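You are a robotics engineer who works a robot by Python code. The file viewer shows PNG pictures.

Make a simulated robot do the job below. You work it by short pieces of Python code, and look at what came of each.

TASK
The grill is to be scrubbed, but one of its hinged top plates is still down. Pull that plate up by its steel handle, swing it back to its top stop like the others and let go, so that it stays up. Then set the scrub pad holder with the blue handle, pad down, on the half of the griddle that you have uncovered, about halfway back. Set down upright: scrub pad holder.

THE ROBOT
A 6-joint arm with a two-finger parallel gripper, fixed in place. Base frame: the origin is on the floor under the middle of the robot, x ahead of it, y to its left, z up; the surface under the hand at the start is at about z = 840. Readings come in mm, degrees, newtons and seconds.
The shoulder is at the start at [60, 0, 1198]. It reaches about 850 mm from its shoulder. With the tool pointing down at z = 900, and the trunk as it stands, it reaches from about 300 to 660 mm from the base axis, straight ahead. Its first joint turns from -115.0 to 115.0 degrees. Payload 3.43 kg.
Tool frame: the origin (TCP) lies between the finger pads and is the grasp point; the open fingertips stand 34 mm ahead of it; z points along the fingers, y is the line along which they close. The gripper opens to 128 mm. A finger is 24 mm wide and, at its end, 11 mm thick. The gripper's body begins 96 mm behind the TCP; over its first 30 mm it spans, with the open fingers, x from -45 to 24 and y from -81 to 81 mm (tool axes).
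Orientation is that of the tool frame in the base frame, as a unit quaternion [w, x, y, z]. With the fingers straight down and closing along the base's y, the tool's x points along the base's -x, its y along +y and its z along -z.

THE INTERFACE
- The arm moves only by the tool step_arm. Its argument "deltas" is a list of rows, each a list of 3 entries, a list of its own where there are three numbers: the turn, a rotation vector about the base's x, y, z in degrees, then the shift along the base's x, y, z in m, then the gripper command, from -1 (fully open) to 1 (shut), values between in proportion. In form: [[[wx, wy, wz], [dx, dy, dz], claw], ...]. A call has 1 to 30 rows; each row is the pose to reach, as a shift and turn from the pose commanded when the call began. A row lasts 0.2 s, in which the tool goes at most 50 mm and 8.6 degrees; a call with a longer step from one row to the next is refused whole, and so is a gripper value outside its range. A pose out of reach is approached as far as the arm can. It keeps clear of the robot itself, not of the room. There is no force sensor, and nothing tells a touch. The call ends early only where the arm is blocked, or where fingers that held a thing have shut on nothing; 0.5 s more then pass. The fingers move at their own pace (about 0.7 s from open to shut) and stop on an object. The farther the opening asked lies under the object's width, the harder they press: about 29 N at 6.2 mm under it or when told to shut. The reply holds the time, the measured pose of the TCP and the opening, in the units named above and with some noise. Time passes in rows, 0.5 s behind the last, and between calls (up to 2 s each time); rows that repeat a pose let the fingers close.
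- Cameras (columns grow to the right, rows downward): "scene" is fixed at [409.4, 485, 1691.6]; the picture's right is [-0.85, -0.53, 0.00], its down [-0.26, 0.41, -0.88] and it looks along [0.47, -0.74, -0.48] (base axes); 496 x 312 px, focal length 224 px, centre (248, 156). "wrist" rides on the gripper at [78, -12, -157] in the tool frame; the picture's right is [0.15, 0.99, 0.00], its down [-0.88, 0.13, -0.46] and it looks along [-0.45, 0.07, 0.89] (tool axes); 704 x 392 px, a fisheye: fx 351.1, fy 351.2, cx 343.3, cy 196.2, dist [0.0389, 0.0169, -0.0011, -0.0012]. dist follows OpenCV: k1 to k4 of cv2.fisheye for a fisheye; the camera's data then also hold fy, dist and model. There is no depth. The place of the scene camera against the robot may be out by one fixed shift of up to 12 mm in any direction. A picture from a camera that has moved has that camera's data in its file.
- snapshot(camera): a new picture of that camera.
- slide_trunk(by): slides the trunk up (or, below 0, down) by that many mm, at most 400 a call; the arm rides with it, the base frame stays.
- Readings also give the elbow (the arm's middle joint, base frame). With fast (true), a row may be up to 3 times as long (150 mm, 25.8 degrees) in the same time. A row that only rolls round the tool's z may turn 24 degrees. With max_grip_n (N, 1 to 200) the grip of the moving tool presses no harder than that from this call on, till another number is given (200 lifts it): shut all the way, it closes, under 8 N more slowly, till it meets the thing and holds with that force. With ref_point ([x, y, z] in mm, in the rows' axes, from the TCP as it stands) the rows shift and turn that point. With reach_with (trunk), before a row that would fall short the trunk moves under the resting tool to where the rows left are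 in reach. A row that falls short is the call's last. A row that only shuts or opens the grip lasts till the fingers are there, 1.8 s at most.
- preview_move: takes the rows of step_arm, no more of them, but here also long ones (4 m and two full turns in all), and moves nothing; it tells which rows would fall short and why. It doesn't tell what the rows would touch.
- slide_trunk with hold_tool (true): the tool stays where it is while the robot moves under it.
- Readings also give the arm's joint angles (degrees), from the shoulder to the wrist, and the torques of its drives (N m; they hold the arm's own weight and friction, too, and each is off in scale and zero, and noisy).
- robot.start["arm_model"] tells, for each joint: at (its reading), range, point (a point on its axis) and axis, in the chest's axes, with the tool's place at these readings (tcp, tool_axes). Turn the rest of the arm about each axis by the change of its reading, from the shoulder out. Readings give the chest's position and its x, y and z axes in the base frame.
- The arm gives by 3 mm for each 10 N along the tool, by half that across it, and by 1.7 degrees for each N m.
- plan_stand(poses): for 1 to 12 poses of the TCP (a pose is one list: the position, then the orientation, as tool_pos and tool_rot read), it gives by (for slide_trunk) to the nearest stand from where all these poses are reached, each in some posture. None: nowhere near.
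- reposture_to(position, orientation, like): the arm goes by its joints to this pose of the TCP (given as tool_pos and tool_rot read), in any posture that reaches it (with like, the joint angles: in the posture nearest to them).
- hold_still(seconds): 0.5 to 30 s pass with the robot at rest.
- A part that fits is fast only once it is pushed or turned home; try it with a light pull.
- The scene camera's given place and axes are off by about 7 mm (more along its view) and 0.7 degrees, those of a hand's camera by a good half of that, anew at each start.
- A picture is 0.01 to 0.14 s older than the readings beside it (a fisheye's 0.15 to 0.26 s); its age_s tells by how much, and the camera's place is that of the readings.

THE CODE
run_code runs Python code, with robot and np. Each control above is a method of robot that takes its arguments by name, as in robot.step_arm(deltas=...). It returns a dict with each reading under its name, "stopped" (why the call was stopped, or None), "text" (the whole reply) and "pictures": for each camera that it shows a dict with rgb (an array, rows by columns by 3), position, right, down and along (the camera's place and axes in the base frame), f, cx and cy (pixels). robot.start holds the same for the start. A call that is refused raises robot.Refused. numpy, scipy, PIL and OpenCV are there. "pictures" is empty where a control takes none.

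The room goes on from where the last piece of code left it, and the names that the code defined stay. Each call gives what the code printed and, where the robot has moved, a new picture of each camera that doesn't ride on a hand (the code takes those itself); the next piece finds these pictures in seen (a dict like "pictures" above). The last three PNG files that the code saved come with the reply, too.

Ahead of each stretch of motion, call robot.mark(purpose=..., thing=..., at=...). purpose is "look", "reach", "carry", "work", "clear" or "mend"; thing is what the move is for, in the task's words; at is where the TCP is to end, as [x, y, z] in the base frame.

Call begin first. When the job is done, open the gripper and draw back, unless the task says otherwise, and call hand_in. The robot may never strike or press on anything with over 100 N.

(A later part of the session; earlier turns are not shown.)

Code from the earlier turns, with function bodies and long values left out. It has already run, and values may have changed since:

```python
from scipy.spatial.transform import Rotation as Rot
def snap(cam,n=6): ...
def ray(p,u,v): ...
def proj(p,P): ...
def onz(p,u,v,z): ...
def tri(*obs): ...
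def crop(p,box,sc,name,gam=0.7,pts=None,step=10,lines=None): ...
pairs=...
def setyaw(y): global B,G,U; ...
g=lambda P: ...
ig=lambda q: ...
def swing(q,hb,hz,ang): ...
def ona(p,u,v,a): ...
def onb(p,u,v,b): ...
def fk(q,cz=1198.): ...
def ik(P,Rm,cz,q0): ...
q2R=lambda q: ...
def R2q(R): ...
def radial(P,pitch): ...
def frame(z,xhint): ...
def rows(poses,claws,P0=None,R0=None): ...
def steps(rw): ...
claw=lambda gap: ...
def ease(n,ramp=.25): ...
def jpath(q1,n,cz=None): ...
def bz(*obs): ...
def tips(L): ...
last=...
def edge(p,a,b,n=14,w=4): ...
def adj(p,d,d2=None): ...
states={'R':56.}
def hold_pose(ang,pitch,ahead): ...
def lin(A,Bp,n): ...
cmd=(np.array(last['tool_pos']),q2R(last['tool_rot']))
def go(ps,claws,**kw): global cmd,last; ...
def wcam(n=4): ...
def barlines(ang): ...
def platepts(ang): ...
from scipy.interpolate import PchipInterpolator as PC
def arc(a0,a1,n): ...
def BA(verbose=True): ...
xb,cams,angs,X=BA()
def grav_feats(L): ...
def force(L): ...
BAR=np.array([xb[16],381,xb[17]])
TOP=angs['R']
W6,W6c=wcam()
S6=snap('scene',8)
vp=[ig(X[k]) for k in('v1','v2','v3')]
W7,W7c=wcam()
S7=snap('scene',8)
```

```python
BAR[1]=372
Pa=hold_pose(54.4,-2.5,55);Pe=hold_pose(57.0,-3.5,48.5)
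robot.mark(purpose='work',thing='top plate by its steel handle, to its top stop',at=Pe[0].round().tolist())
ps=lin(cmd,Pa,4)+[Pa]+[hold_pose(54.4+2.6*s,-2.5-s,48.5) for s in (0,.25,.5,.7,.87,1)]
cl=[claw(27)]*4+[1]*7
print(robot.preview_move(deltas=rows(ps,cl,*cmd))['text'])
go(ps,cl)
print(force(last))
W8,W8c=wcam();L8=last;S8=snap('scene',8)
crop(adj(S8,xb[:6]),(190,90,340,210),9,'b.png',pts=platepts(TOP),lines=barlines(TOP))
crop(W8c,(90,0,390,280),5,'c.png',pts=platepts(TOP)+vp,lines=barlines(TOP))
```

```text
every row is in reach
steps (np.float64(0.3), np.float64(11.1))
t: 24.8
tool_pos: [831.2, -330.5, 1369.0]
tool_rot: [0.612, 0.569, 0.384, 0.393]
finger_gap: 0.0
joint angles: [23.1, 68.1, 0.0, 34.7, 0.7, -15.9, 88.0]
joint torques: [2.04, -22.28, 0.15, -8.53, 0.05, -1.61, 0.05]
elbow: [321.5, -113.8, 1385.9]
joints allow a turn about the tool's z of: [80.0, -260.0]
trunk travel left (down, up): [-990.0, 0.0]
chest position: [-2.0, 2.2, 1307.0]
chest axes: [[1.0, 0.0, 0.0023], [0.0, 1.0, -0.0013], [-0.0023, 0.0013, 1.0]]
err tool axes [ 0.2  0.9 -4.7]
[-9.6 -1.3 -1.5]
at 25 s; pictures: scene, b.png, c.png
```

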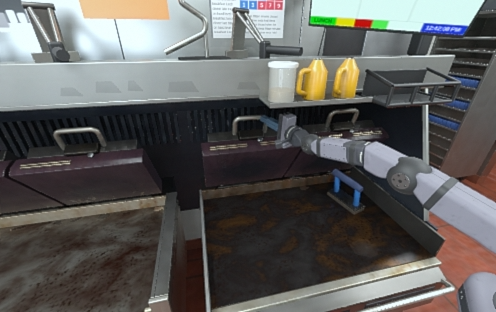

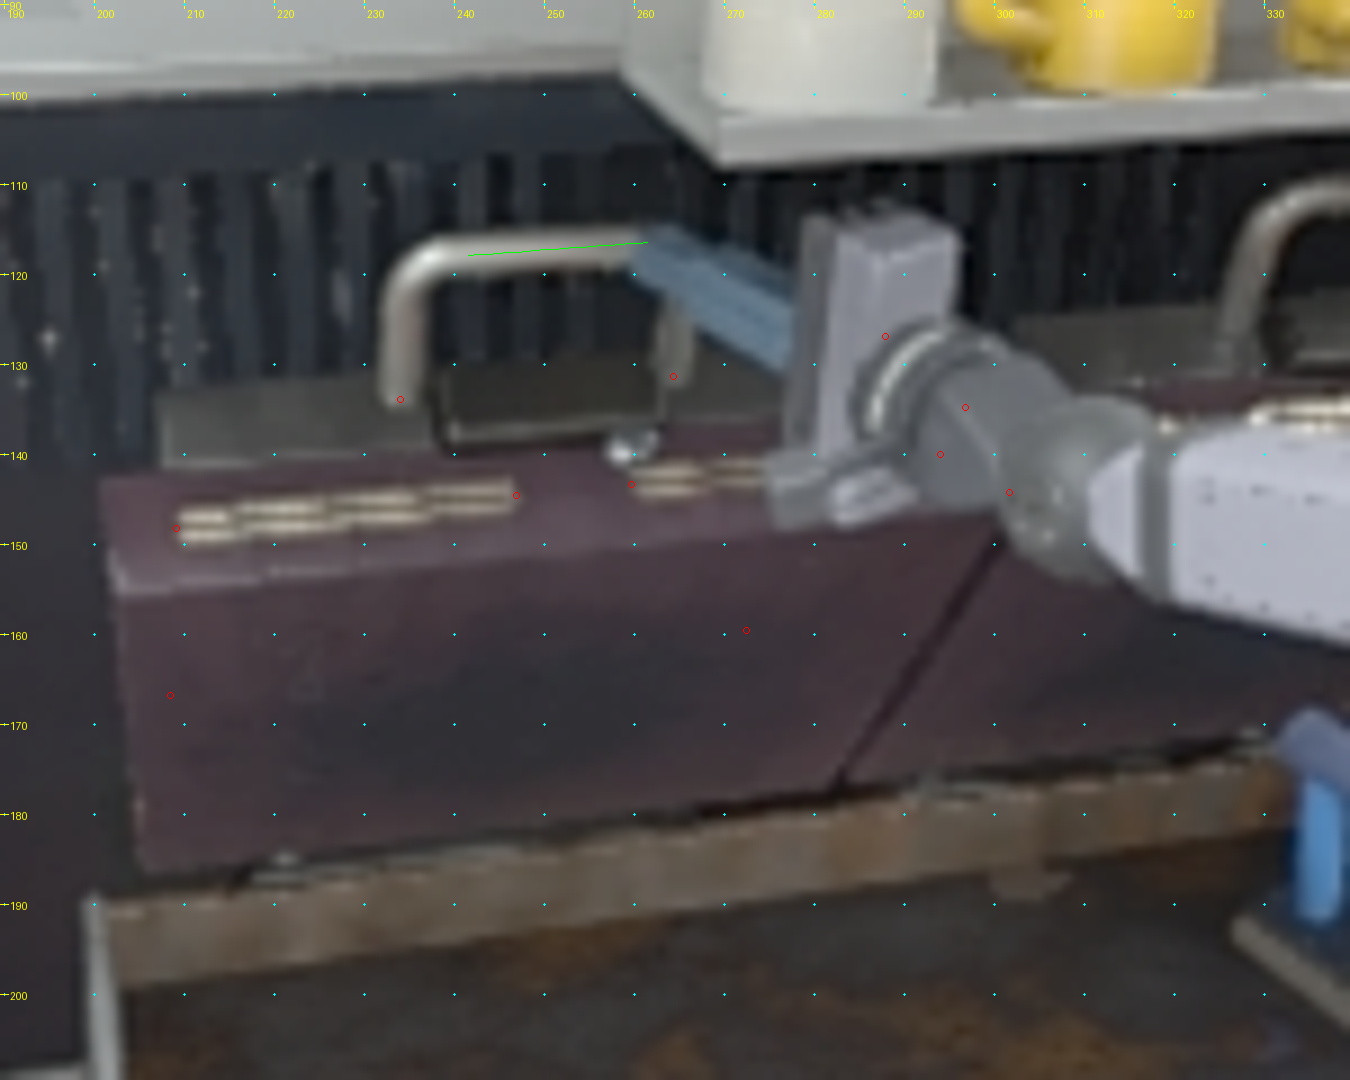

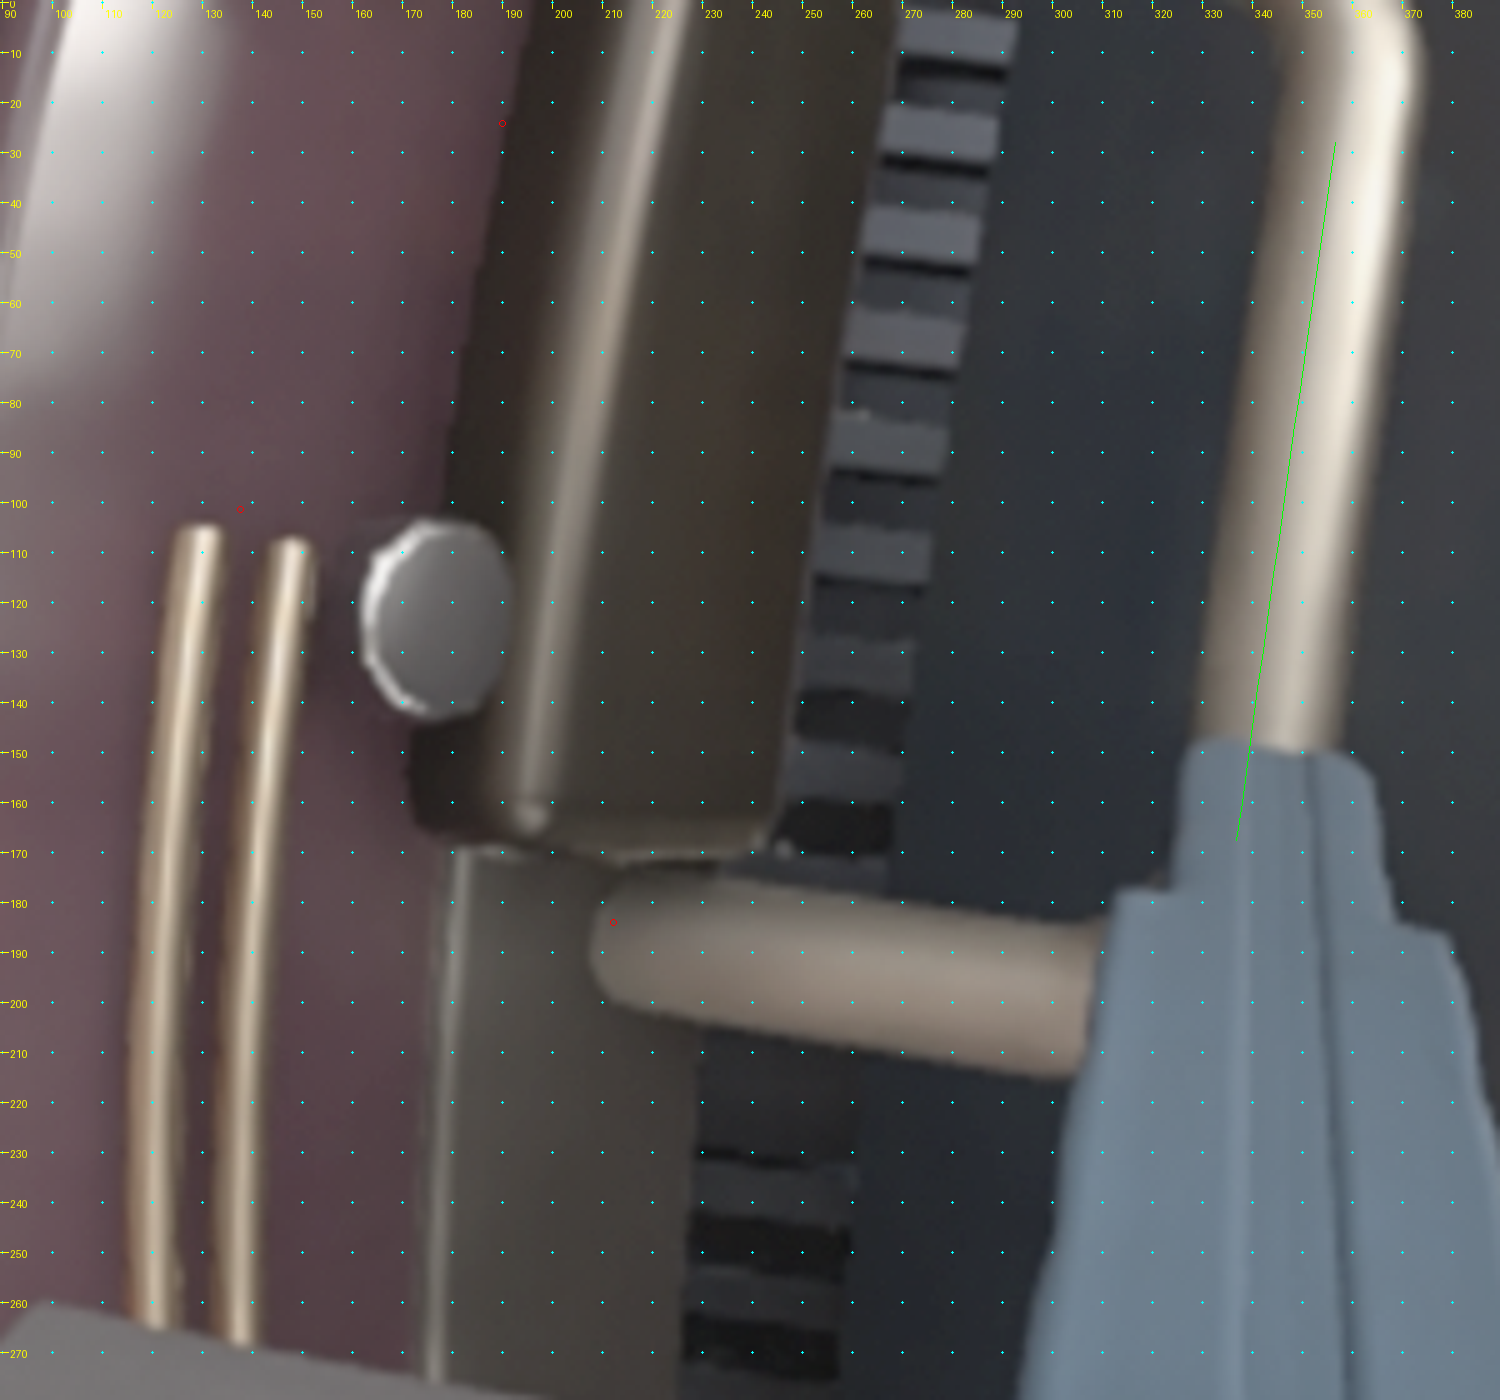

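```python
Sc,W0c=cams['S'],cams['W0']
for k in ('padNL','padFL','padNR','gripN','gripF','postN','postF','spot'):
    P,e=tri((Sc,*pairs[k][0]),(W0c,*pairs[k][1]));print(k,g(P),e)
for k,(u,v) in {'gridFL':(211,307),'gridFR':(434,256),'gridBL':(203,199.5),'gridBm':(287,187.5)}.items(): print(k,g(onz(Sc,u,v,840)))
N=g(tri((Sc,*pairs['gripN'][0]),(W0c,*pairs['gripN'][1]))[0]);F=g(tri((Sc,*pairs['gripF'][0]),(W0c,*pairs['gripF'][1]))[0])
Hc=(N+F)/2;h=F-N;h[2]=0;print(Hc,np.linalg.norm(h),np.degrees(np.arctan2(h[1],h[0])));h/=np.linalg.norm(h)
crop(W0c,(10,40,190,230),6,'a.png',pts=[ig(N),ig(F),ig(Hc)])
def dirg(yaw,pitch):
    y,p=np.radians([yaw,pitch]);return ig([np.cos(y)*np.cos(p),np.sin(y)*np.cos(p),-np.sin(p)])
for yaw in (-12,-5,0,5,14):
  for pitch in (20,25,30,35):
    z=dirg(yaw,pitch);P=ig(Hc-15*h)-5*z;Rm=frame(z,ig(h));w=P-251*z
    print(yaw,pitch,'wrist r',np.hypot(w[0]-60,w[1]).round(),'wz',w[2].round(),'roll',np.degrees(np.arcsin(Rm[2,1])).round())
```

```text
padNL [ 705.6 -121.6  841.4] [0.2, 0.2]
padFL [899.9 -73.4 837.3] [1.4, 1.4]
padNR [ 720.3 -194.2  852.5] [1.7, 1.7]
gripN [ 740.5 -153.8  977.2] [2.7, 2.7]
gripF [ 923.7 -108.5  981.5] [0.7, 0.7]
postN [ 748.3 -157.1  863.6] [1.3, 1.3]
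postF [ 888.  -122.8  862. ] [2.1, 2.1]
spot [535.5 450.7 838.2] [1.7, 1.7]
gridFL [405.7 663.4 840. ]
gridFR [ 401.  -303.1  840. ]
gridBL [1008.   662.4  840. ]
gridBm [1010.3  139.5  840. ]
[ 832.1 -131.1  979.4] 188.75137085594903 13.900754667690514
-12 20 wrist r 554.0 wz 1067.0 roll 50.0
-12 25 wrist r 563.0 wz 1088.0 roll 43.0
-12 30 wrist r 573.0 wz 1107.0 roll 37.0
-12 35 wrist r 585.0 wz 1126.0 roll 32.0
-5 20 wrist r 558.0 wz 1067.0 roll 42.0
-5 25 wrist r 566.0 wz 1088.0 roll 35.0
-5 30 wrist r 576.0 wz 1107.0 roll 29.0
-5 35 wrist r 588.0 wz 1126.0 roll 25.0
0 20 wrist r 563.0 wz 1067.0 roll 33.0
0 25 wrist r 571.0 wz 1088.0 roll 27.0
0 30 wrist r 581.0 wz 1107.0 roll 23.0
0 35 wrist r 592.0 wz 1126.0 roll 19.0
5 20 wrist r 571.0 wz 1067.0 roll 23.0
5 25 wrist r 579.0 wz 1088.0 roll 18.0
5 30 wrist r 588.0 wz 1107.0 roll 15.0
5 35 wrist r 599.0 wz 1126.0 roll 12.0
14 20 wrist r 591.0 wz 1067.0 roll -0.0
14 25 wrist r 597.0 wz 1088.0 roll -0.0
14 30 wrist r 606.0 wz 1107.0 roll -0.0
14 35 wrist r 615.0 wz 1126.0 roll -0.0
at 25 s; pictures: a.png
```

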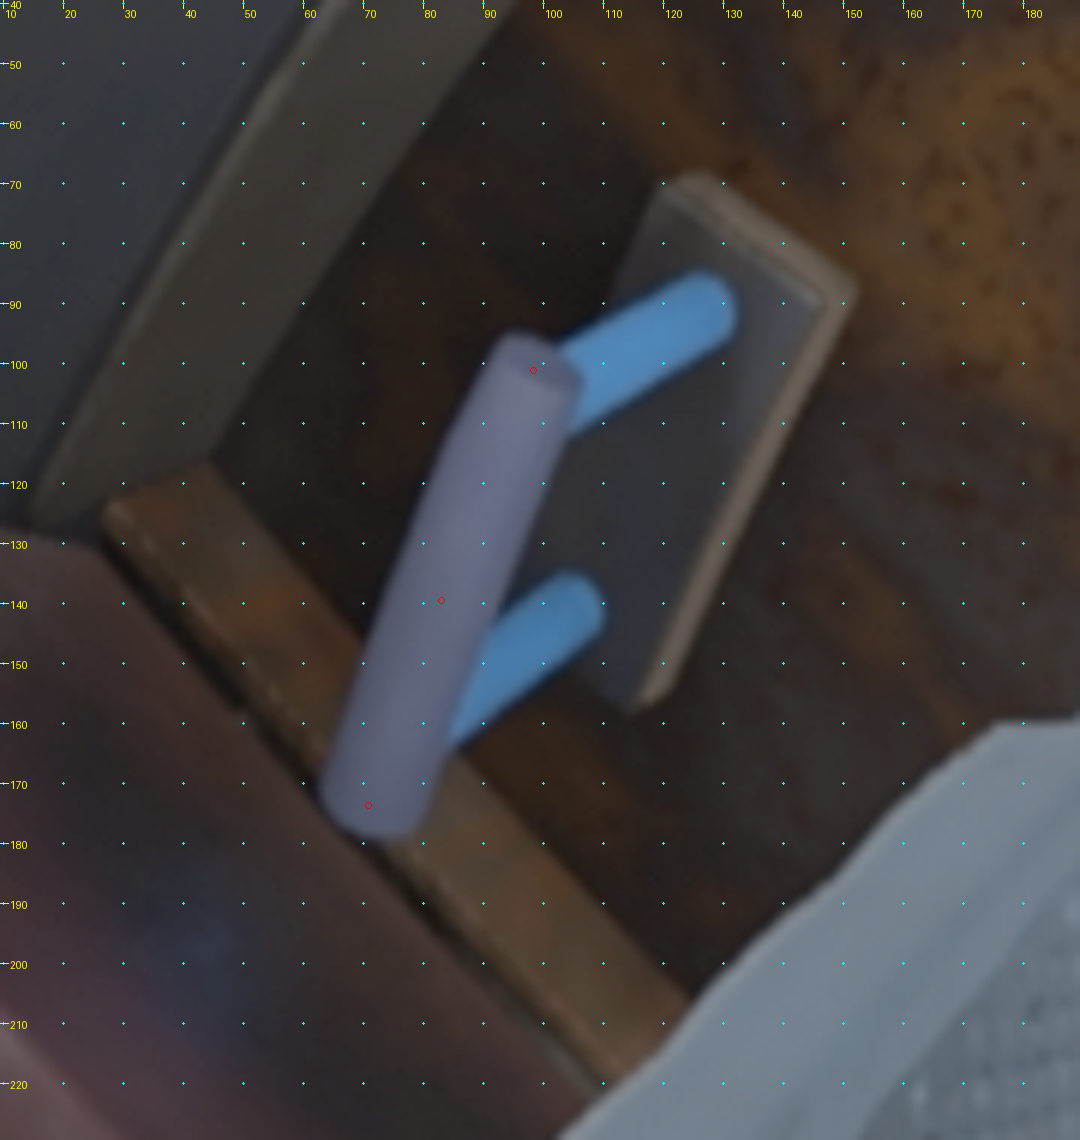

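```python
GP=np.array([818,-135.5,979.]);TG=np.array([715,420,979.])
def hpose(Pg,d,yaw=1,pitch=26,ahead=4):
    Rz=Rot.from_euler('z',d,degrees=True).as_matrix();z=Rz@dirg(yaw,pitch)
    return ig(Pg)-ahead*z,frame(z,Rz@ig(h))
for cz in (1200,1220):
  q=np.array([60,80,0,45,-60,-20,90.])
  for q5 in (60,-60):
    q[4]=q5;q[6]=157-q5;print(cz,'pick',ik(*hpose(GP,0),cz,q))
cz=1210
q=ik(*hpose(GP,0),cz,[60,80,0,45,60,-20,97])[0]
for D in (0,20,28):
    qq=q.copy();print('D',D)
    for s in np.linspace(0,1,7):
        qq,e=ik(*hpose(GP+(TG-GP)*s+[0,0,45*(0<s<1)],D*s),cz,qq);print(qq,e)
```

```text
1200 pick (array([ 63.3,  79.9,   0. ,  41.4, 102.2,  17.8,  40.9]), 0.0)
1200 pick (array([ 63.3,  79.9,   0. ,  41.3, -77.9, -17.8, 220.9]), 0.0)
1220 pick (array([ 63.3,  83.5,   0. ,  38. , 102.9,  17.8,  40.1]), 0.0)
1220 pick (array([ 63.3,  83.5,   0. ,  37.9, -77.2, -17.8, 220.2]), 0.0)
D 0
[ 63.3  81.6   0.   39.8 102.7  17.8  40.3] 0.0
[ 54.5  64.6   0.   65.8 145.5  16.9   1.1] 0.0
[ 44.5  60.1   0.   75.5 178.3  19.6 -26.3] 0.0
[ 33.9  58.8   0.   78.3 204.   22.5 -45.5] 0.0
[ 23.4  60.4   0.   74.9 227.5  25.3 -62.8] 0.0
[ 13.5  65.2   0.   64.6 250.7  28.8 -81.4] 0.0
[   4.8   83.3    0.    36.3  273.7   34.6 -102.5] 0.0
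D 20
[ 63.3  81.6   0.   39.8 102.7  17.8  40.3] 0.0
[ 55.8  65.2   0.   64.5 132.6  18.8  11.5] 0.0
[ 47.5  60.5   0.   74.5 153.2  20.8  -6.8] 0.0
[ 38.5  58.5   0.   79.  168.9  21.7 -19.2] 0.0
[ 29.2  58.7   0.   78.5 183.3  21.2 -30.1] 0.0
[ 20.3  61.2   0.   73.2 199.2  19.2 -42.8] 0.0
[ 12.1  73.    0.   58.1 216.6  18.  -57.6] 0.0
D 28
[ 63.3  81.6   0.   39.8 102.7  17.8  40.3] 0.0
[ 56.4  65.5   0.   63.9 127.9  19.6  15.1] 0.0
[ 48.6  60.9   0.   73.7 144.   21.8   0.2] 0.0
[ 40.3  58.8   0.   78.2 155.1  22.6  -9. ] 0.0
[ 31.7  58.8   0.   78.2 164.1  21.6 -15.6] 0.0
[ 23.3  61.    0.   73.5 172.4  18.7 -21.6] 0.0
[ 15.4  72.2   0.   59.8 181.5  16.  -28.8] 0.0
at 25 s; pictures: none, as the robot has not moved
```

```python
def hpose(Pg,d,yaw=1,pitch=26,ahead=2):
    Rz=Rot.from_euler('z',d,degrees=True).as_matrix();z=Rz@dirg(yaw,pitch)
    return ig(Pg)-ahead*z,frame(z,-Rz@ig(h))
Pb=ig([690,290,1355]);Bk=(Pb,frame(radial(Pb,0),U))
robot.mark(purpose='clear',thing='steel handle of the top plate',at=Pb.round().tolist())
ps=lin(cmd,Bk,7)
go(ps,[1,1,claw(25),claw(50),claw(72),claw(72),claw(72)])
W9,W9c=wcam();L9=last;S9=snap('scene',8)
crop(adj(S9,xb[:6]),(190,90,400,210),7,'b.png',pts=platepts(TOP),lines=barlines(TOP))
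crop(W9c,(0,0,704,392),2,'c.png',step=50,pts=platepts(TOP)+vp,lines=barlines(TOP))
```

```text
steps (np.float64(0.7), np.float64(25.8))
t: 26.7
tool_pos: [694.9, -282.4, 1356.1]
tool_rot: [0.592, 0.594, 0.385, 0.385]
finger_gap: 71.5
joint angles: [24.1, 34.1, 0.0, 98.3, -0.2, -42.4, 90.3]
joint torques: [0.1, -16.39, -0.14, -6.29, 0.01, -1.22, 0.01]
elbow: [237.6, -79.8, 1533.5]
joints allow a turn about the tool's z of: [80.0, -260.0]
trunk travel left (down, up): [-990.0, 0.0]
chest position: [0.3, 0.1, 1308.0]
chest axes: [[1.0, 0.0, -0.0001], [0.0, 1.0, 0.0], [0.0001, 0.0, 1.0]]
err tool axes [-0.2  1.1  1.6]
at 27 s; pictures: scene, b.png, c.png
```

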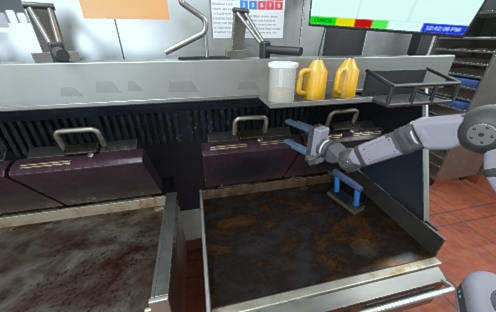

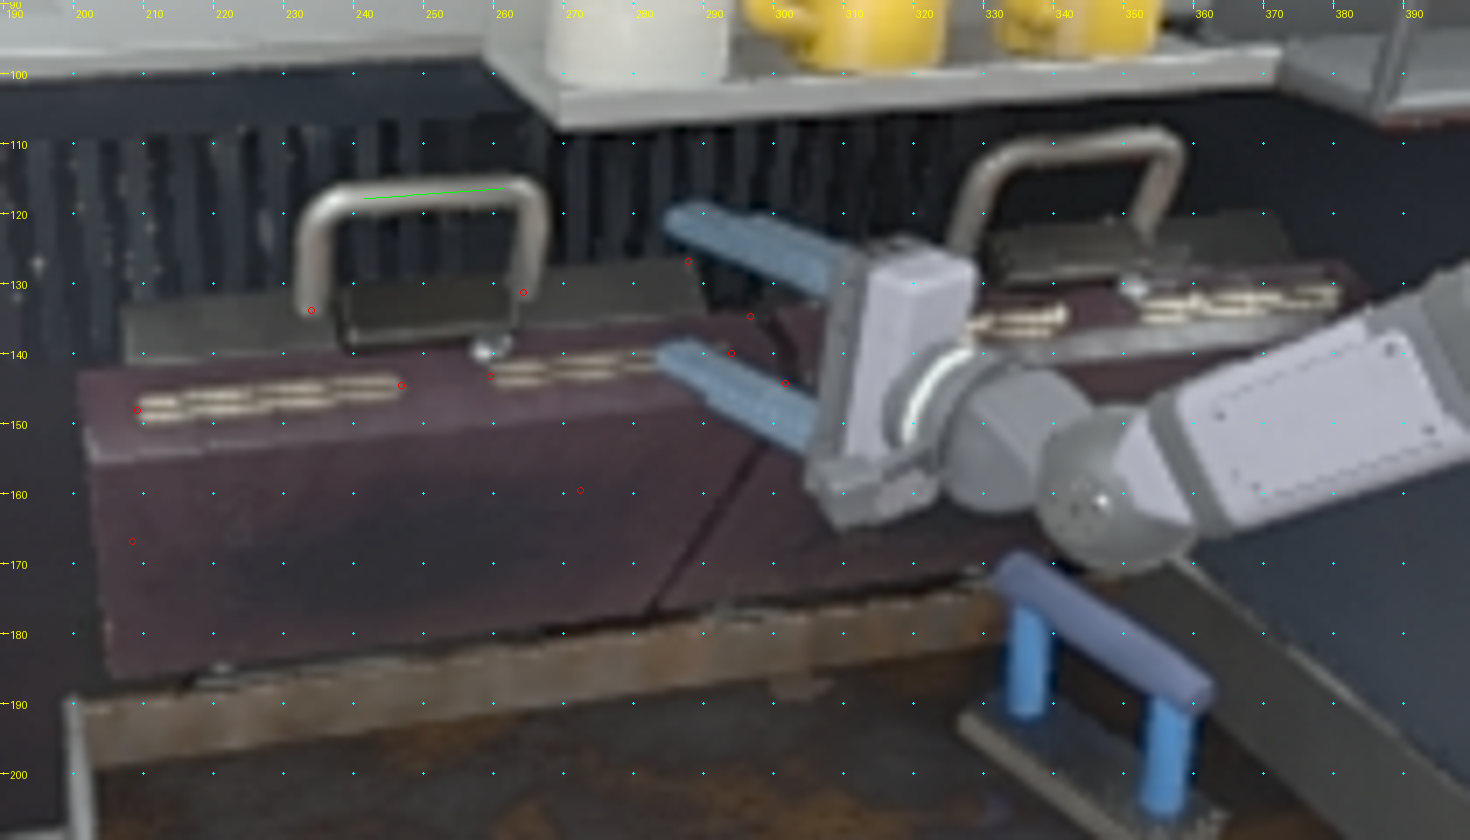

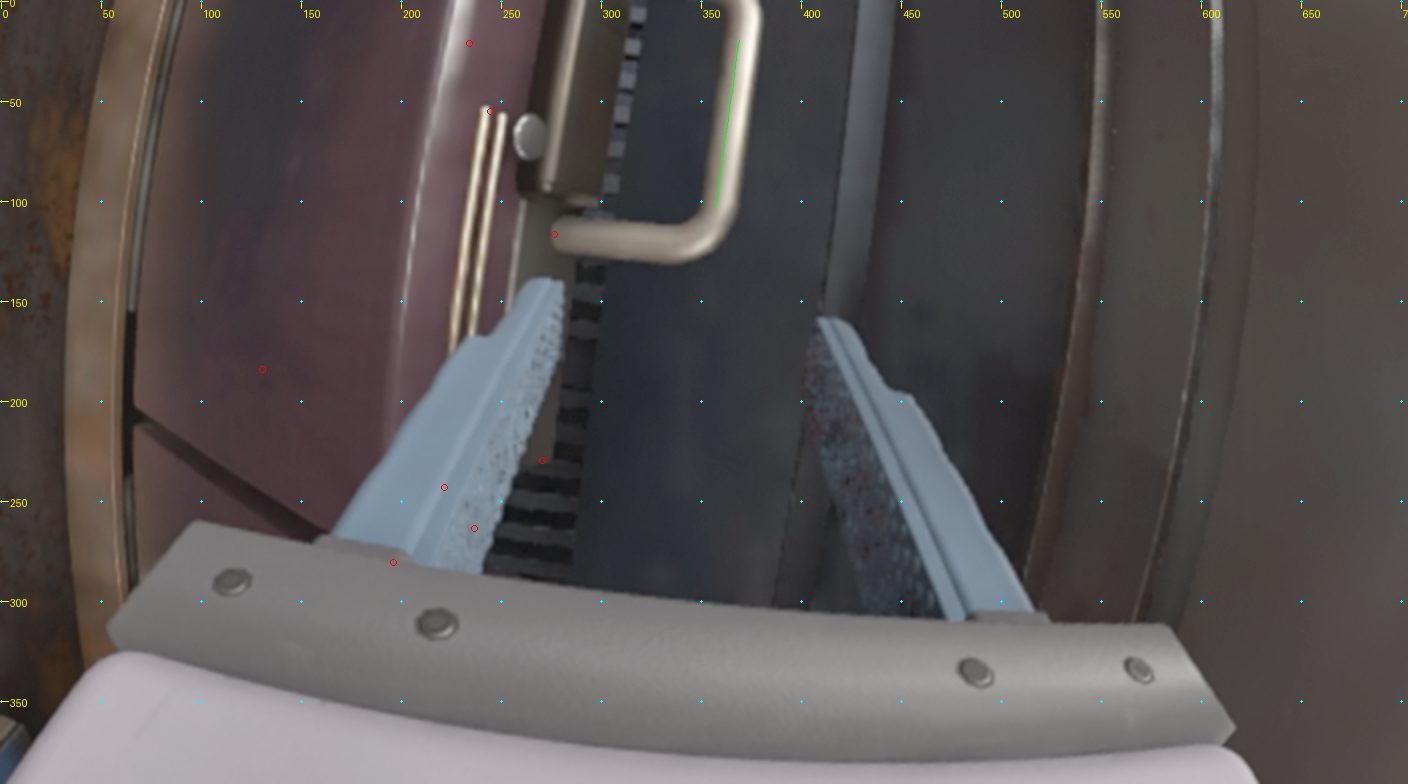

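```python
Gh=hpose(GP,0);Pre=(Gh[0]-125*Gh[1][:,2],Gh[1])
def to_pre(start,cz):
    q0=np.array(last['joint angles']);q1,e=ik(*Pre,cz,[65,50,0,85,-50,-25,20]);out=[]
    for s in ease(20):
        R=fk(q0+(q1-q0)*s,cz)[1];P=start[0]+(Pre[0]-start[0])*s-B*20*np.sin(np.pi*s);out.append((P,R))
    out[-1]=Pre;return out
ps=to_pre((cmd[0]-[0,0,100],cmd[1]),1208);q=np.array(last['joint angles']);Qs=[]
for P,R in ps:
    q,e=ik(P,R,1208,q);Qs.append(q)
Qs=np.array(Qs);print(Qs[::3],Qs[-1],np.abs(np.diff(Qs,axis=0)).max(0))
st=steps(rows(ps,0,cmd[0]-[0,0,100],cmd[1]));print(st)
assert Qs[:,5].max()<-12 and st[0]<8.5
robot.mark(purpose='reach',thing='scrub pad holder',at=Gh[0].round().tolist())
before=last;last=robot.slide_trunk(by=-100);print(last['text'])
cmd=(cmd[0]+[0,0,last['chest position'][2]-before['chest position'][2]],cmd[1])
ps=to_pre(cmd,last['chest position'][2])
t=robot.preview_move(deltas=rows(ps,claw(72),*cmd))['text'];print(t)
if t.startswith('every row') and not last['stopped']:
    go(ps,claw(72))
    W10,W10c=wcam();L10=last;S10=snap('scene',8)
    crop(adj(S10,xb[:6]),(300,130,480,260),7,'b.png',pts=[ig(N),ig(F),ig(GP)])
    crop(W10c,(0,0,704,392),2,'c.png',step=50,pts=[ig(N),ig(F),ig(GP)],lines=[(ig(N),ig(F))])
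```

```text
[[ 24.6  33.9   0.   99.4  -0.6 -42.9  88.7]
 [ 29.8  32.6   0.  105.3  -5.5 -45.2  77.6]
 [ 38.6  32.6   0.  110.9 -13.  -46.9  59.8]
 [ 47.6  35.1   0.  111.6 -20.7 -46.3  41.9]
 [ 56.1  39.9   0.  107.4 -28.4 -43.   24.7]
 [ 63.4  46.6   0.   98.4 -36.6 -37.    9.6]
 [ 67.3  51.9   0.   90.1 -43.3 -32.    2.1]] [ 67.8  52.6   0.   88.9 -44.4 -31.3   1.3] [3.  2.4 0.  3.5 2.9 2.2 6. ]
(np.float64(7.5), np.float64(29.6))
t: 28.5
tool_pos: [693.1, -283.4, 1256.5]
tool_rot: [0.592, 0.594, 0.384, 0.386]
finger_gap: 71.5
joint angles: [24.1, 34.2, 0.0, 98.4, -0.1, -42.6, 90.2]
joint torques: [0.12, -15.18, -0.12, -6.2, -0.11, -1.4, 0.07]
elbow: [238.2, -81.5, 1435.4]
trunk travel left (down, up): [-890.0, 100.0]
chest position: [0.3, -1.0, 1210.0]
chest axes: [[1.0, 0.0, 0.0001], [0.0, 1.0, 0.0001], [-0.0001, -0.0001, 1.0]]
every row is in reach
steps (np.float64(7.5), np.float64(29.7))
t: 32.9
tool_pos: [398.9, -594.9, 1033.9]
tool_rot: [0.43, 0.12, 0.839, -0.31]
finger_gap: 71.5
joint angles: [68.0, 53.1, 0.0, 88.9, -44.1, -31.8, 0.8]
joint torques: [0.41, -18.4, 0.11, -5.55, 0.33, -1.13, -0.03]
elbow: [156.9, -237.0, 1358.5]
joints allow a turn about the tool's z of: [170.0, -170.0]
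trunk travel left (down, up): [-890.0, 100.0]
chest position: [0.4, -0.9, 1210.0]
chest axes: [[1.0, 0.0, 0.0], [0.0, 1.0, 0.0], [0.0, 0.0, 1.0]]
err tool axes [ 2.3 -1.5 -1. ]
at 33 s; pictures: scene, b.png, c.png
```

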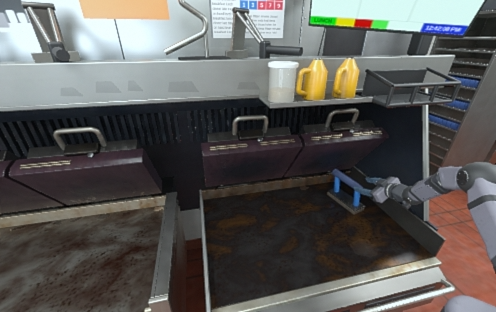

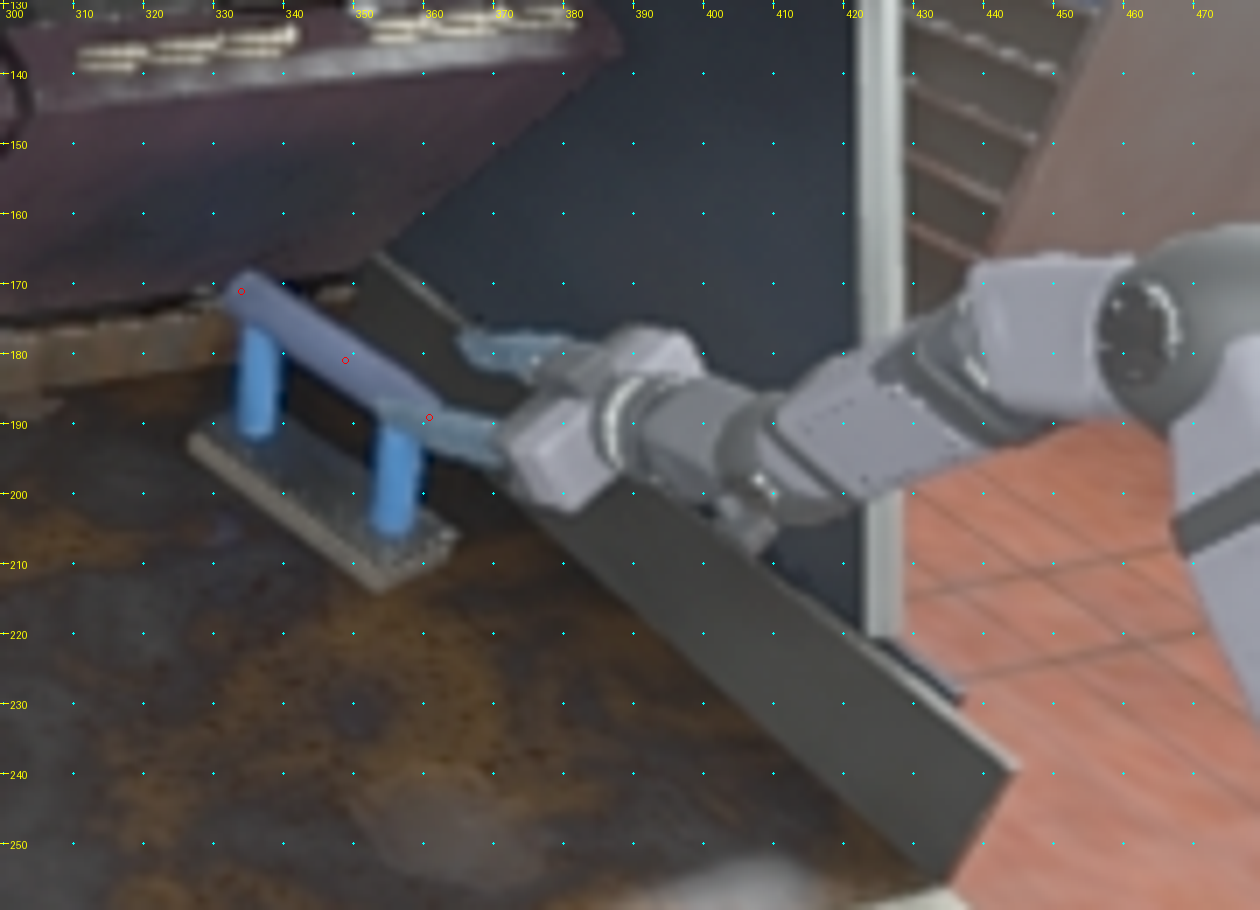

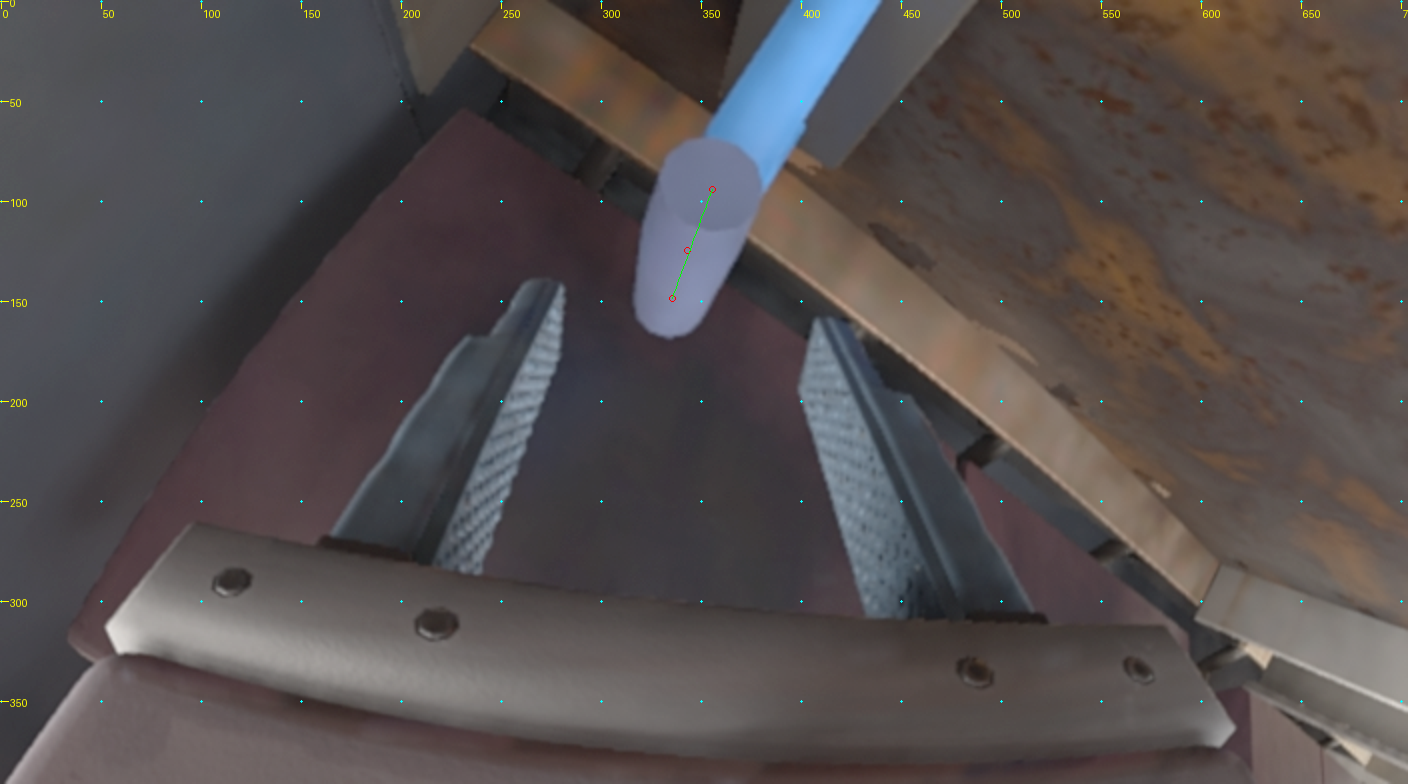

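```python
N=g(tri((Sc,*pairs['gripN'][0]),(W0c,*pairs['gripN'][1]),(W10c,355.5,91.5),(W10c,355.5,91.5))[0]);F=g(tri((Sc,*pairs['gripF'][0]),(W0c,*pairs['gripF'][1]),(W10c,333.5,152),(W10c,333.5,152))[0])
h=F-N;h[2]=0;h/=np.linalg.norm(h);GP=N+80*h;GP[2]=(N[2]+F[2])/2;print(N,F,h*100,GP)
cmd=(np.array(last['tool_pos']),cmd[1])
Gh=hpose(GP,0);ps=lin(cmd,Gh,8)+[Gh];cl=list(claw(np.array([72,72,70,66,62,58,55,55.])))+[1]
t=robot.preview_move(deltas=rows(ps,cl,*cmd))['text'];print(t)
if t.startswith('every row'):
    go(ps,cl);print(force(last))
    W11,W11c=wcam();L11=last;S11=snap('scene',8)
    crop(adj(S11,xb[:6]),(300,130,480,260),7,'b.png',pts=[ig(N),ig(F),ig(GP)])
    crop(W11c,(0,0,704,392),2,'c.png',step=50,pts=[ig(N),ig(F),ig(GP)],lines=[(ig(N),ig(F))])
```

```text
[ 741.6 -154.7  975.6] [ 921.3 -108.   985.2] [96.8 25.1  0. ] [ 819.1 -134.6  980.4]
every row is in reach
steps (np.float64(0.2), np.float64(19.1))
t: 36.3
tool_pos: [485.3, -672.4, 981.1]
tool_rot: [0.429, 0.115, 0.838, -0.316]
finger_gap: 37.4
joint angles: [62.9, 83.2, 0.0, 36.7, -80.1, -17.1, 42.8]
joint torques: [-0.98, -21.96, 0.01, -6.7, 0.21, -0.75, 0.06]
elbow: [193.9, -268.6, 1208.7]
joints allow a turn about the tool's z of: [130.0, -210.0]
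trunk travel left (down, up): [-890.0, 100.0]
chest position: [0.4, -1.1, 1210.0]
chest axes: [[1.0, 0.0, 0.0], [0.0, 1.0, 0.0002], [0.0, -0.0002, 1.0]]
err tool axes [-0.7  0.5  1.1]
[-6.5  1.   2.2]
at 36 s; pictures: scene, b.png, c.png
```

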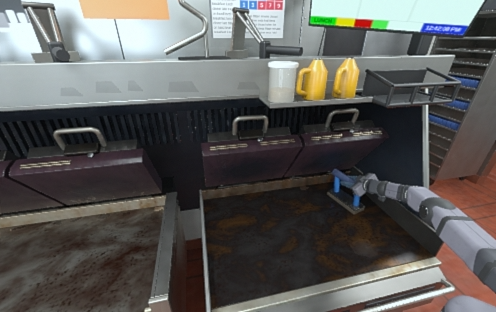

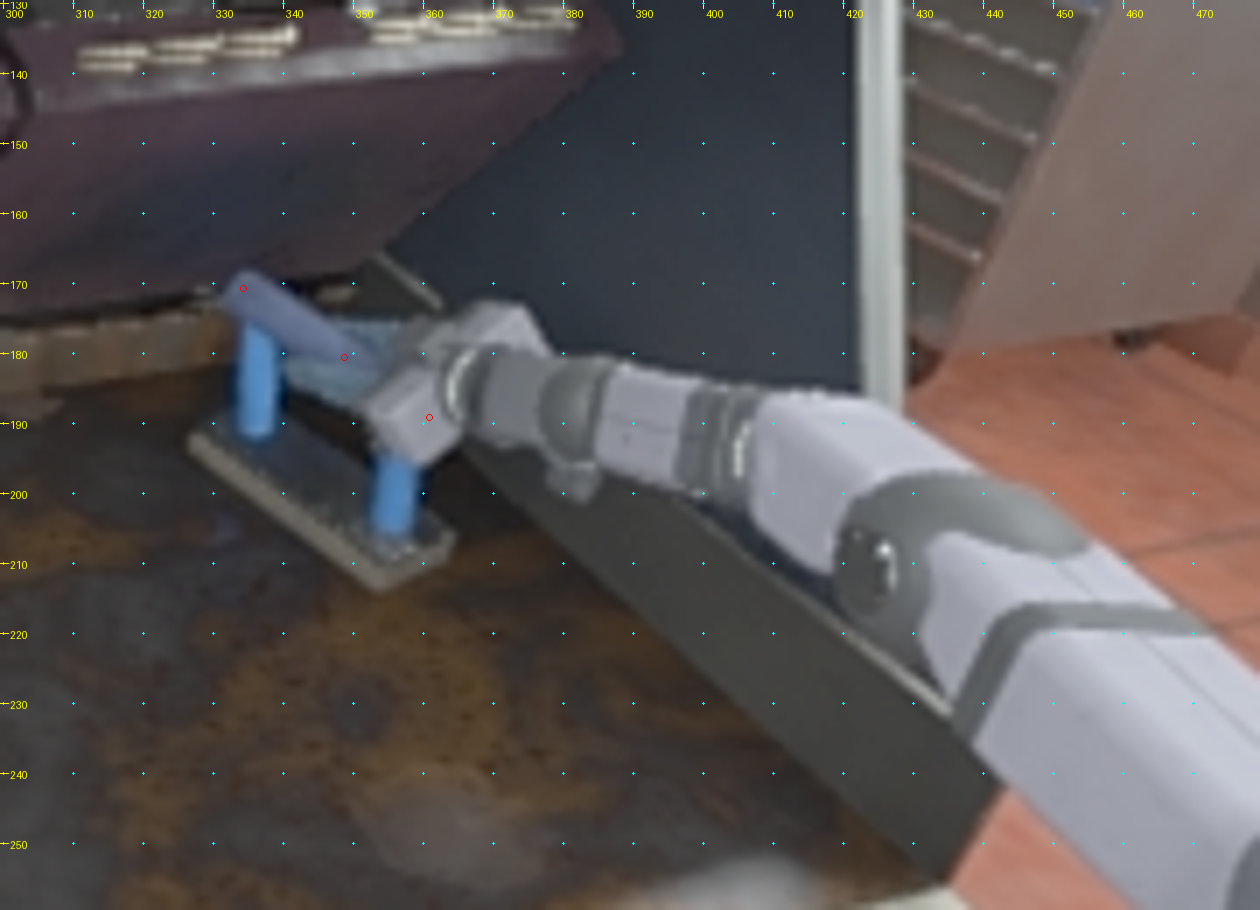

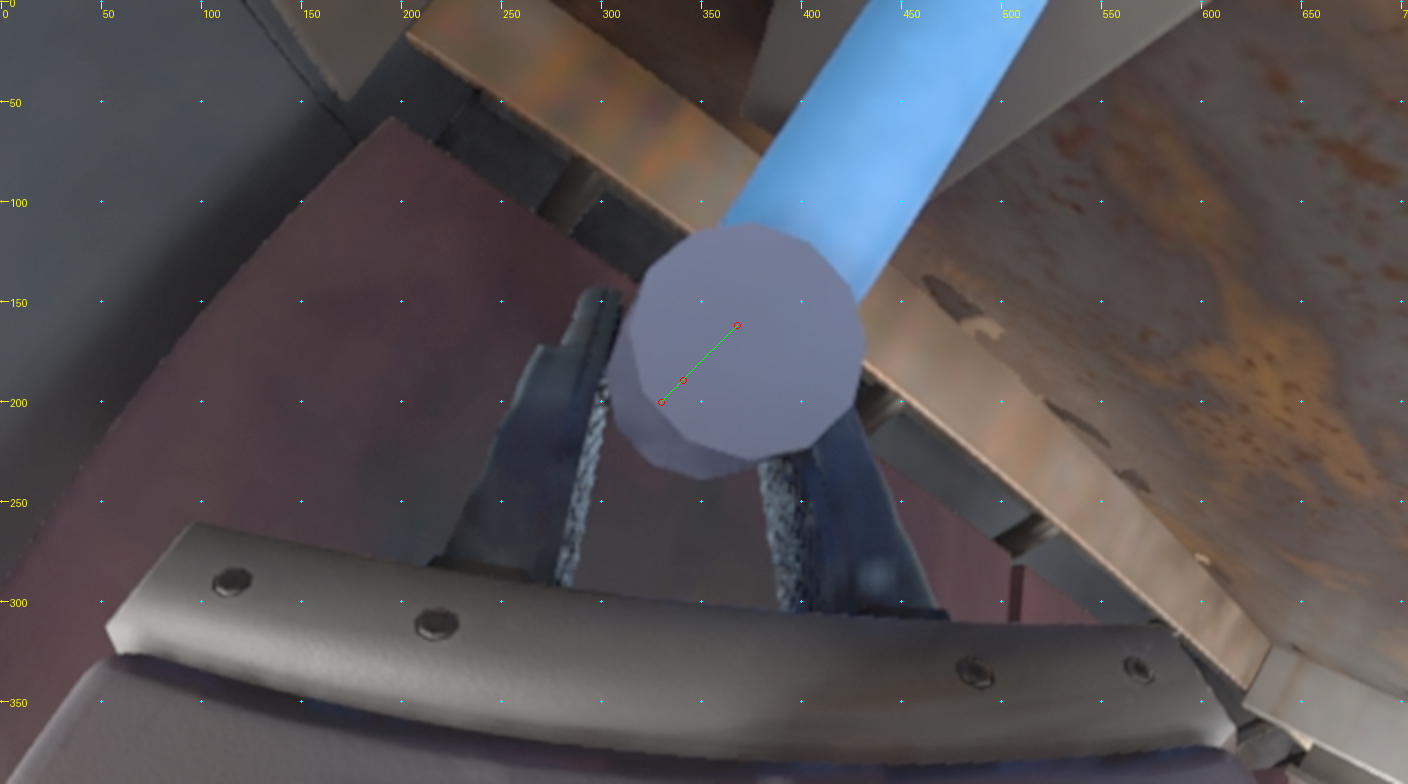

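```python
TG=np.array([716,423,GP[2]]);DD=20
wp=np.array([GP,GP+[-8,0,14],GP+[-45,14,34],GP+[-90,110,42],[716,300,GP[2]+42],TG+[0,-22,34],TG+[0,0,18]])
sl=np.r_[0,np.cumsum(np.linalg.norm(np.diff(wp,axis=0),axis=1))];cur=PC(sl/sl[-1],wp)
ps=[]
for s in ease(22,.3):
    p=cur(min(s,1));ps.append(hpose(p,DD*(p[1]-GP[1])/(TG[1]-GP[1])))
q=np.array(last['joint angles']);Qs=[q]
for P,R in ps:
    q,e=ik(P,R,1210,q);Qs.append(q)
Qs=np.array(Qs);print(Qs[::3],np.abs(np.diff(Qs,axis=0)).max(0))
t=robot.preview_move(deltas=rows(ps,1,*cmd))['text'];print(t)
if t.startswith('every row') and Qs[:,5].max()<-10:
    robot.mark(purpose='carry',thing='scrub pad holder',at=hpose(TG,DD)[0].round().tolist())
    go(ps,1);print(force(last))
    W12,W12c=wcam();L12=last;S12=snap('scene',8)
    def moved(Pg,L): return q2R(L['tool_rot'])@q2R(L11['tool_rot']).T@(ig(Pg)-L11['tool_pos'])+L['tool_pos']
    HP=[N,F,[705.6,-121.6,840],[899,-73.4,840],[724,-197,840]]
    crop(adj(S12,xb[:6]),(190,160,370,312),7,'b.png',pts=[moved(p,last) for p in HP])
    crop(W12c,(0,0,704,392),2,'c.png',step=50)
```

```text
[[ 62.9  83.2   0.   36.7 -80.1 -17.1  42.8]
 [ 63.6  69.6   0.   58.9 -59.1 -20.9  19.5]
 [ 59.1  56.1   0.   85.1 -35.  -28.6  -5.2]
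 [ 48.3  52.4   0.   93.2 -19.4 -30.7 -16.7]
 [ 36.7  52.5   0.   92.9  -5.6 -29.5 -25.3]
 [ 25.5  55.7   0.   85.6   8.7 -25.6 -34.8]
 [ 16.4  62.5   0.   71.6  26.4 -19.7 -49.6]
 [ 12.4  69.5   0.   60.   39.5 -16.7 -61.9]] [ 3.9  6.   0.  10.5 10.7  2.6 11.6]
every row is in reach
steps (np.float64(1.3), np.float64(38.8))
t: 41.6
tool_pos: [807.6, -205.6, 999.8]
tool_rot: [0.476, -0.035, 0.847, -0.235]
finger_gap: 37.4
joint angles: [12.0, 71.4, 0.0, 57.1, 41.8, -16.0, -64.1]
joint torques: [0.61, -24.17, -0.21, -8.17, -0.39, -1.64, 0.0]
elbow: [348.8, -62.0, 1272.0]
joints allow a turn about the tool's z of: [240.0, -110.0]
trunk travel left (down, up): [-890.0, 100.0]
chest position: [1.5, 0.5, 1209.6]
chest axes: [[1.0, 0.0, -0.0005], [0.0, 1.0, 0.0002], [0.0005, -0.0002, 1.0]]
err tool axes [-2.1 -0.2  2.8]
[ 1.4  0.7 -4.3]
at 42 s; pictures: scene, b.png, c.png
```

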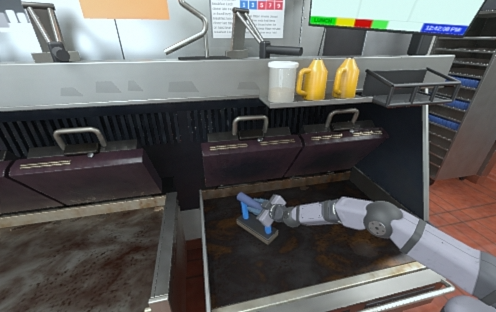

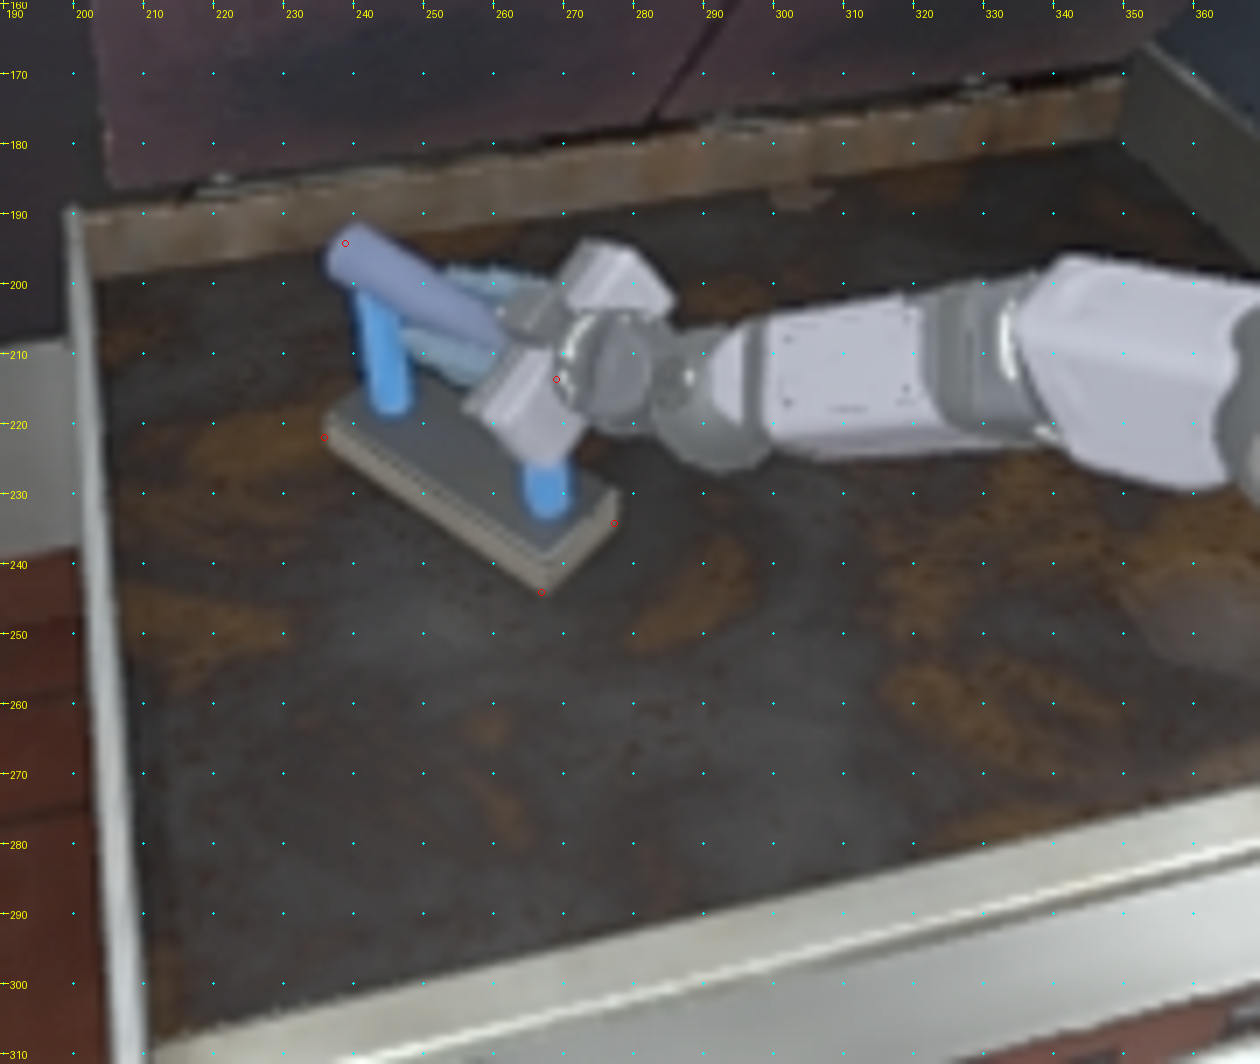

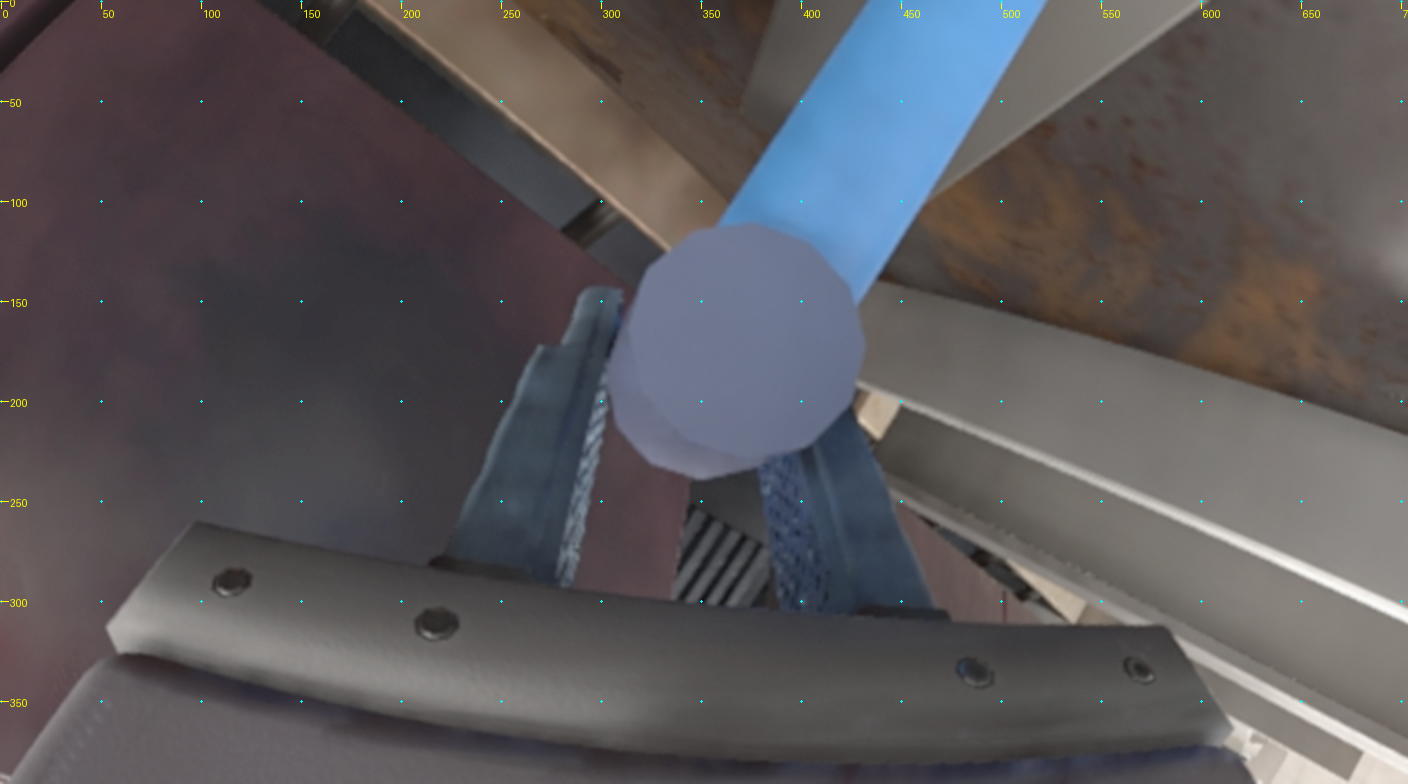

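```python
dz=last['tool_pos'][2]-L11['tool_pos'][2]+1.2
go(lin(cmd,(cmd[0]-[0,0,dz],cmd[1]),4),1);print(force(last))
print('pad centre',g(moved([811.5,-135.2,840],last)))
W13,W13c=wcam()
crop(W13c,(0,0,704,392),2,'c.png',step=50)
```

```text
steps (np.float64(0.0), np.float64(6.0))
t: 42.7
tool_pos: [807.1, -207.0, 981.4]
tool_rot: [0.478, -0.035, 0.846, -0.236]
finger_gap: 37.4
joint angles: [12.0, 74.5, 0.0, 54.9, 38.9, -16.9, -61.0]
joint torques: [1.03, -22.15, -0.02, -7.23, -0.31, -1.49, 0.03]
elbow: [345.0, -59.8, 1256.3]
joints allow a turn about the tool's z of: [230.0, -110.0]
trunk travel left (down, up): [-890.0, 100.0]
chest position: [1.2, 0.7, 1209.6]
chest axes: [[1.0, 0.0, -0.0003], [0.0, 1.0, 0.0], [0.0003, 0.0, 1.0]]
err tool axes [-2.6 -2.2  2.3]
[-1.7 -0.1 -1. ]
pad centre [711.9 419.1 840.3]
at 43 s; pictures: scene, c.png
```

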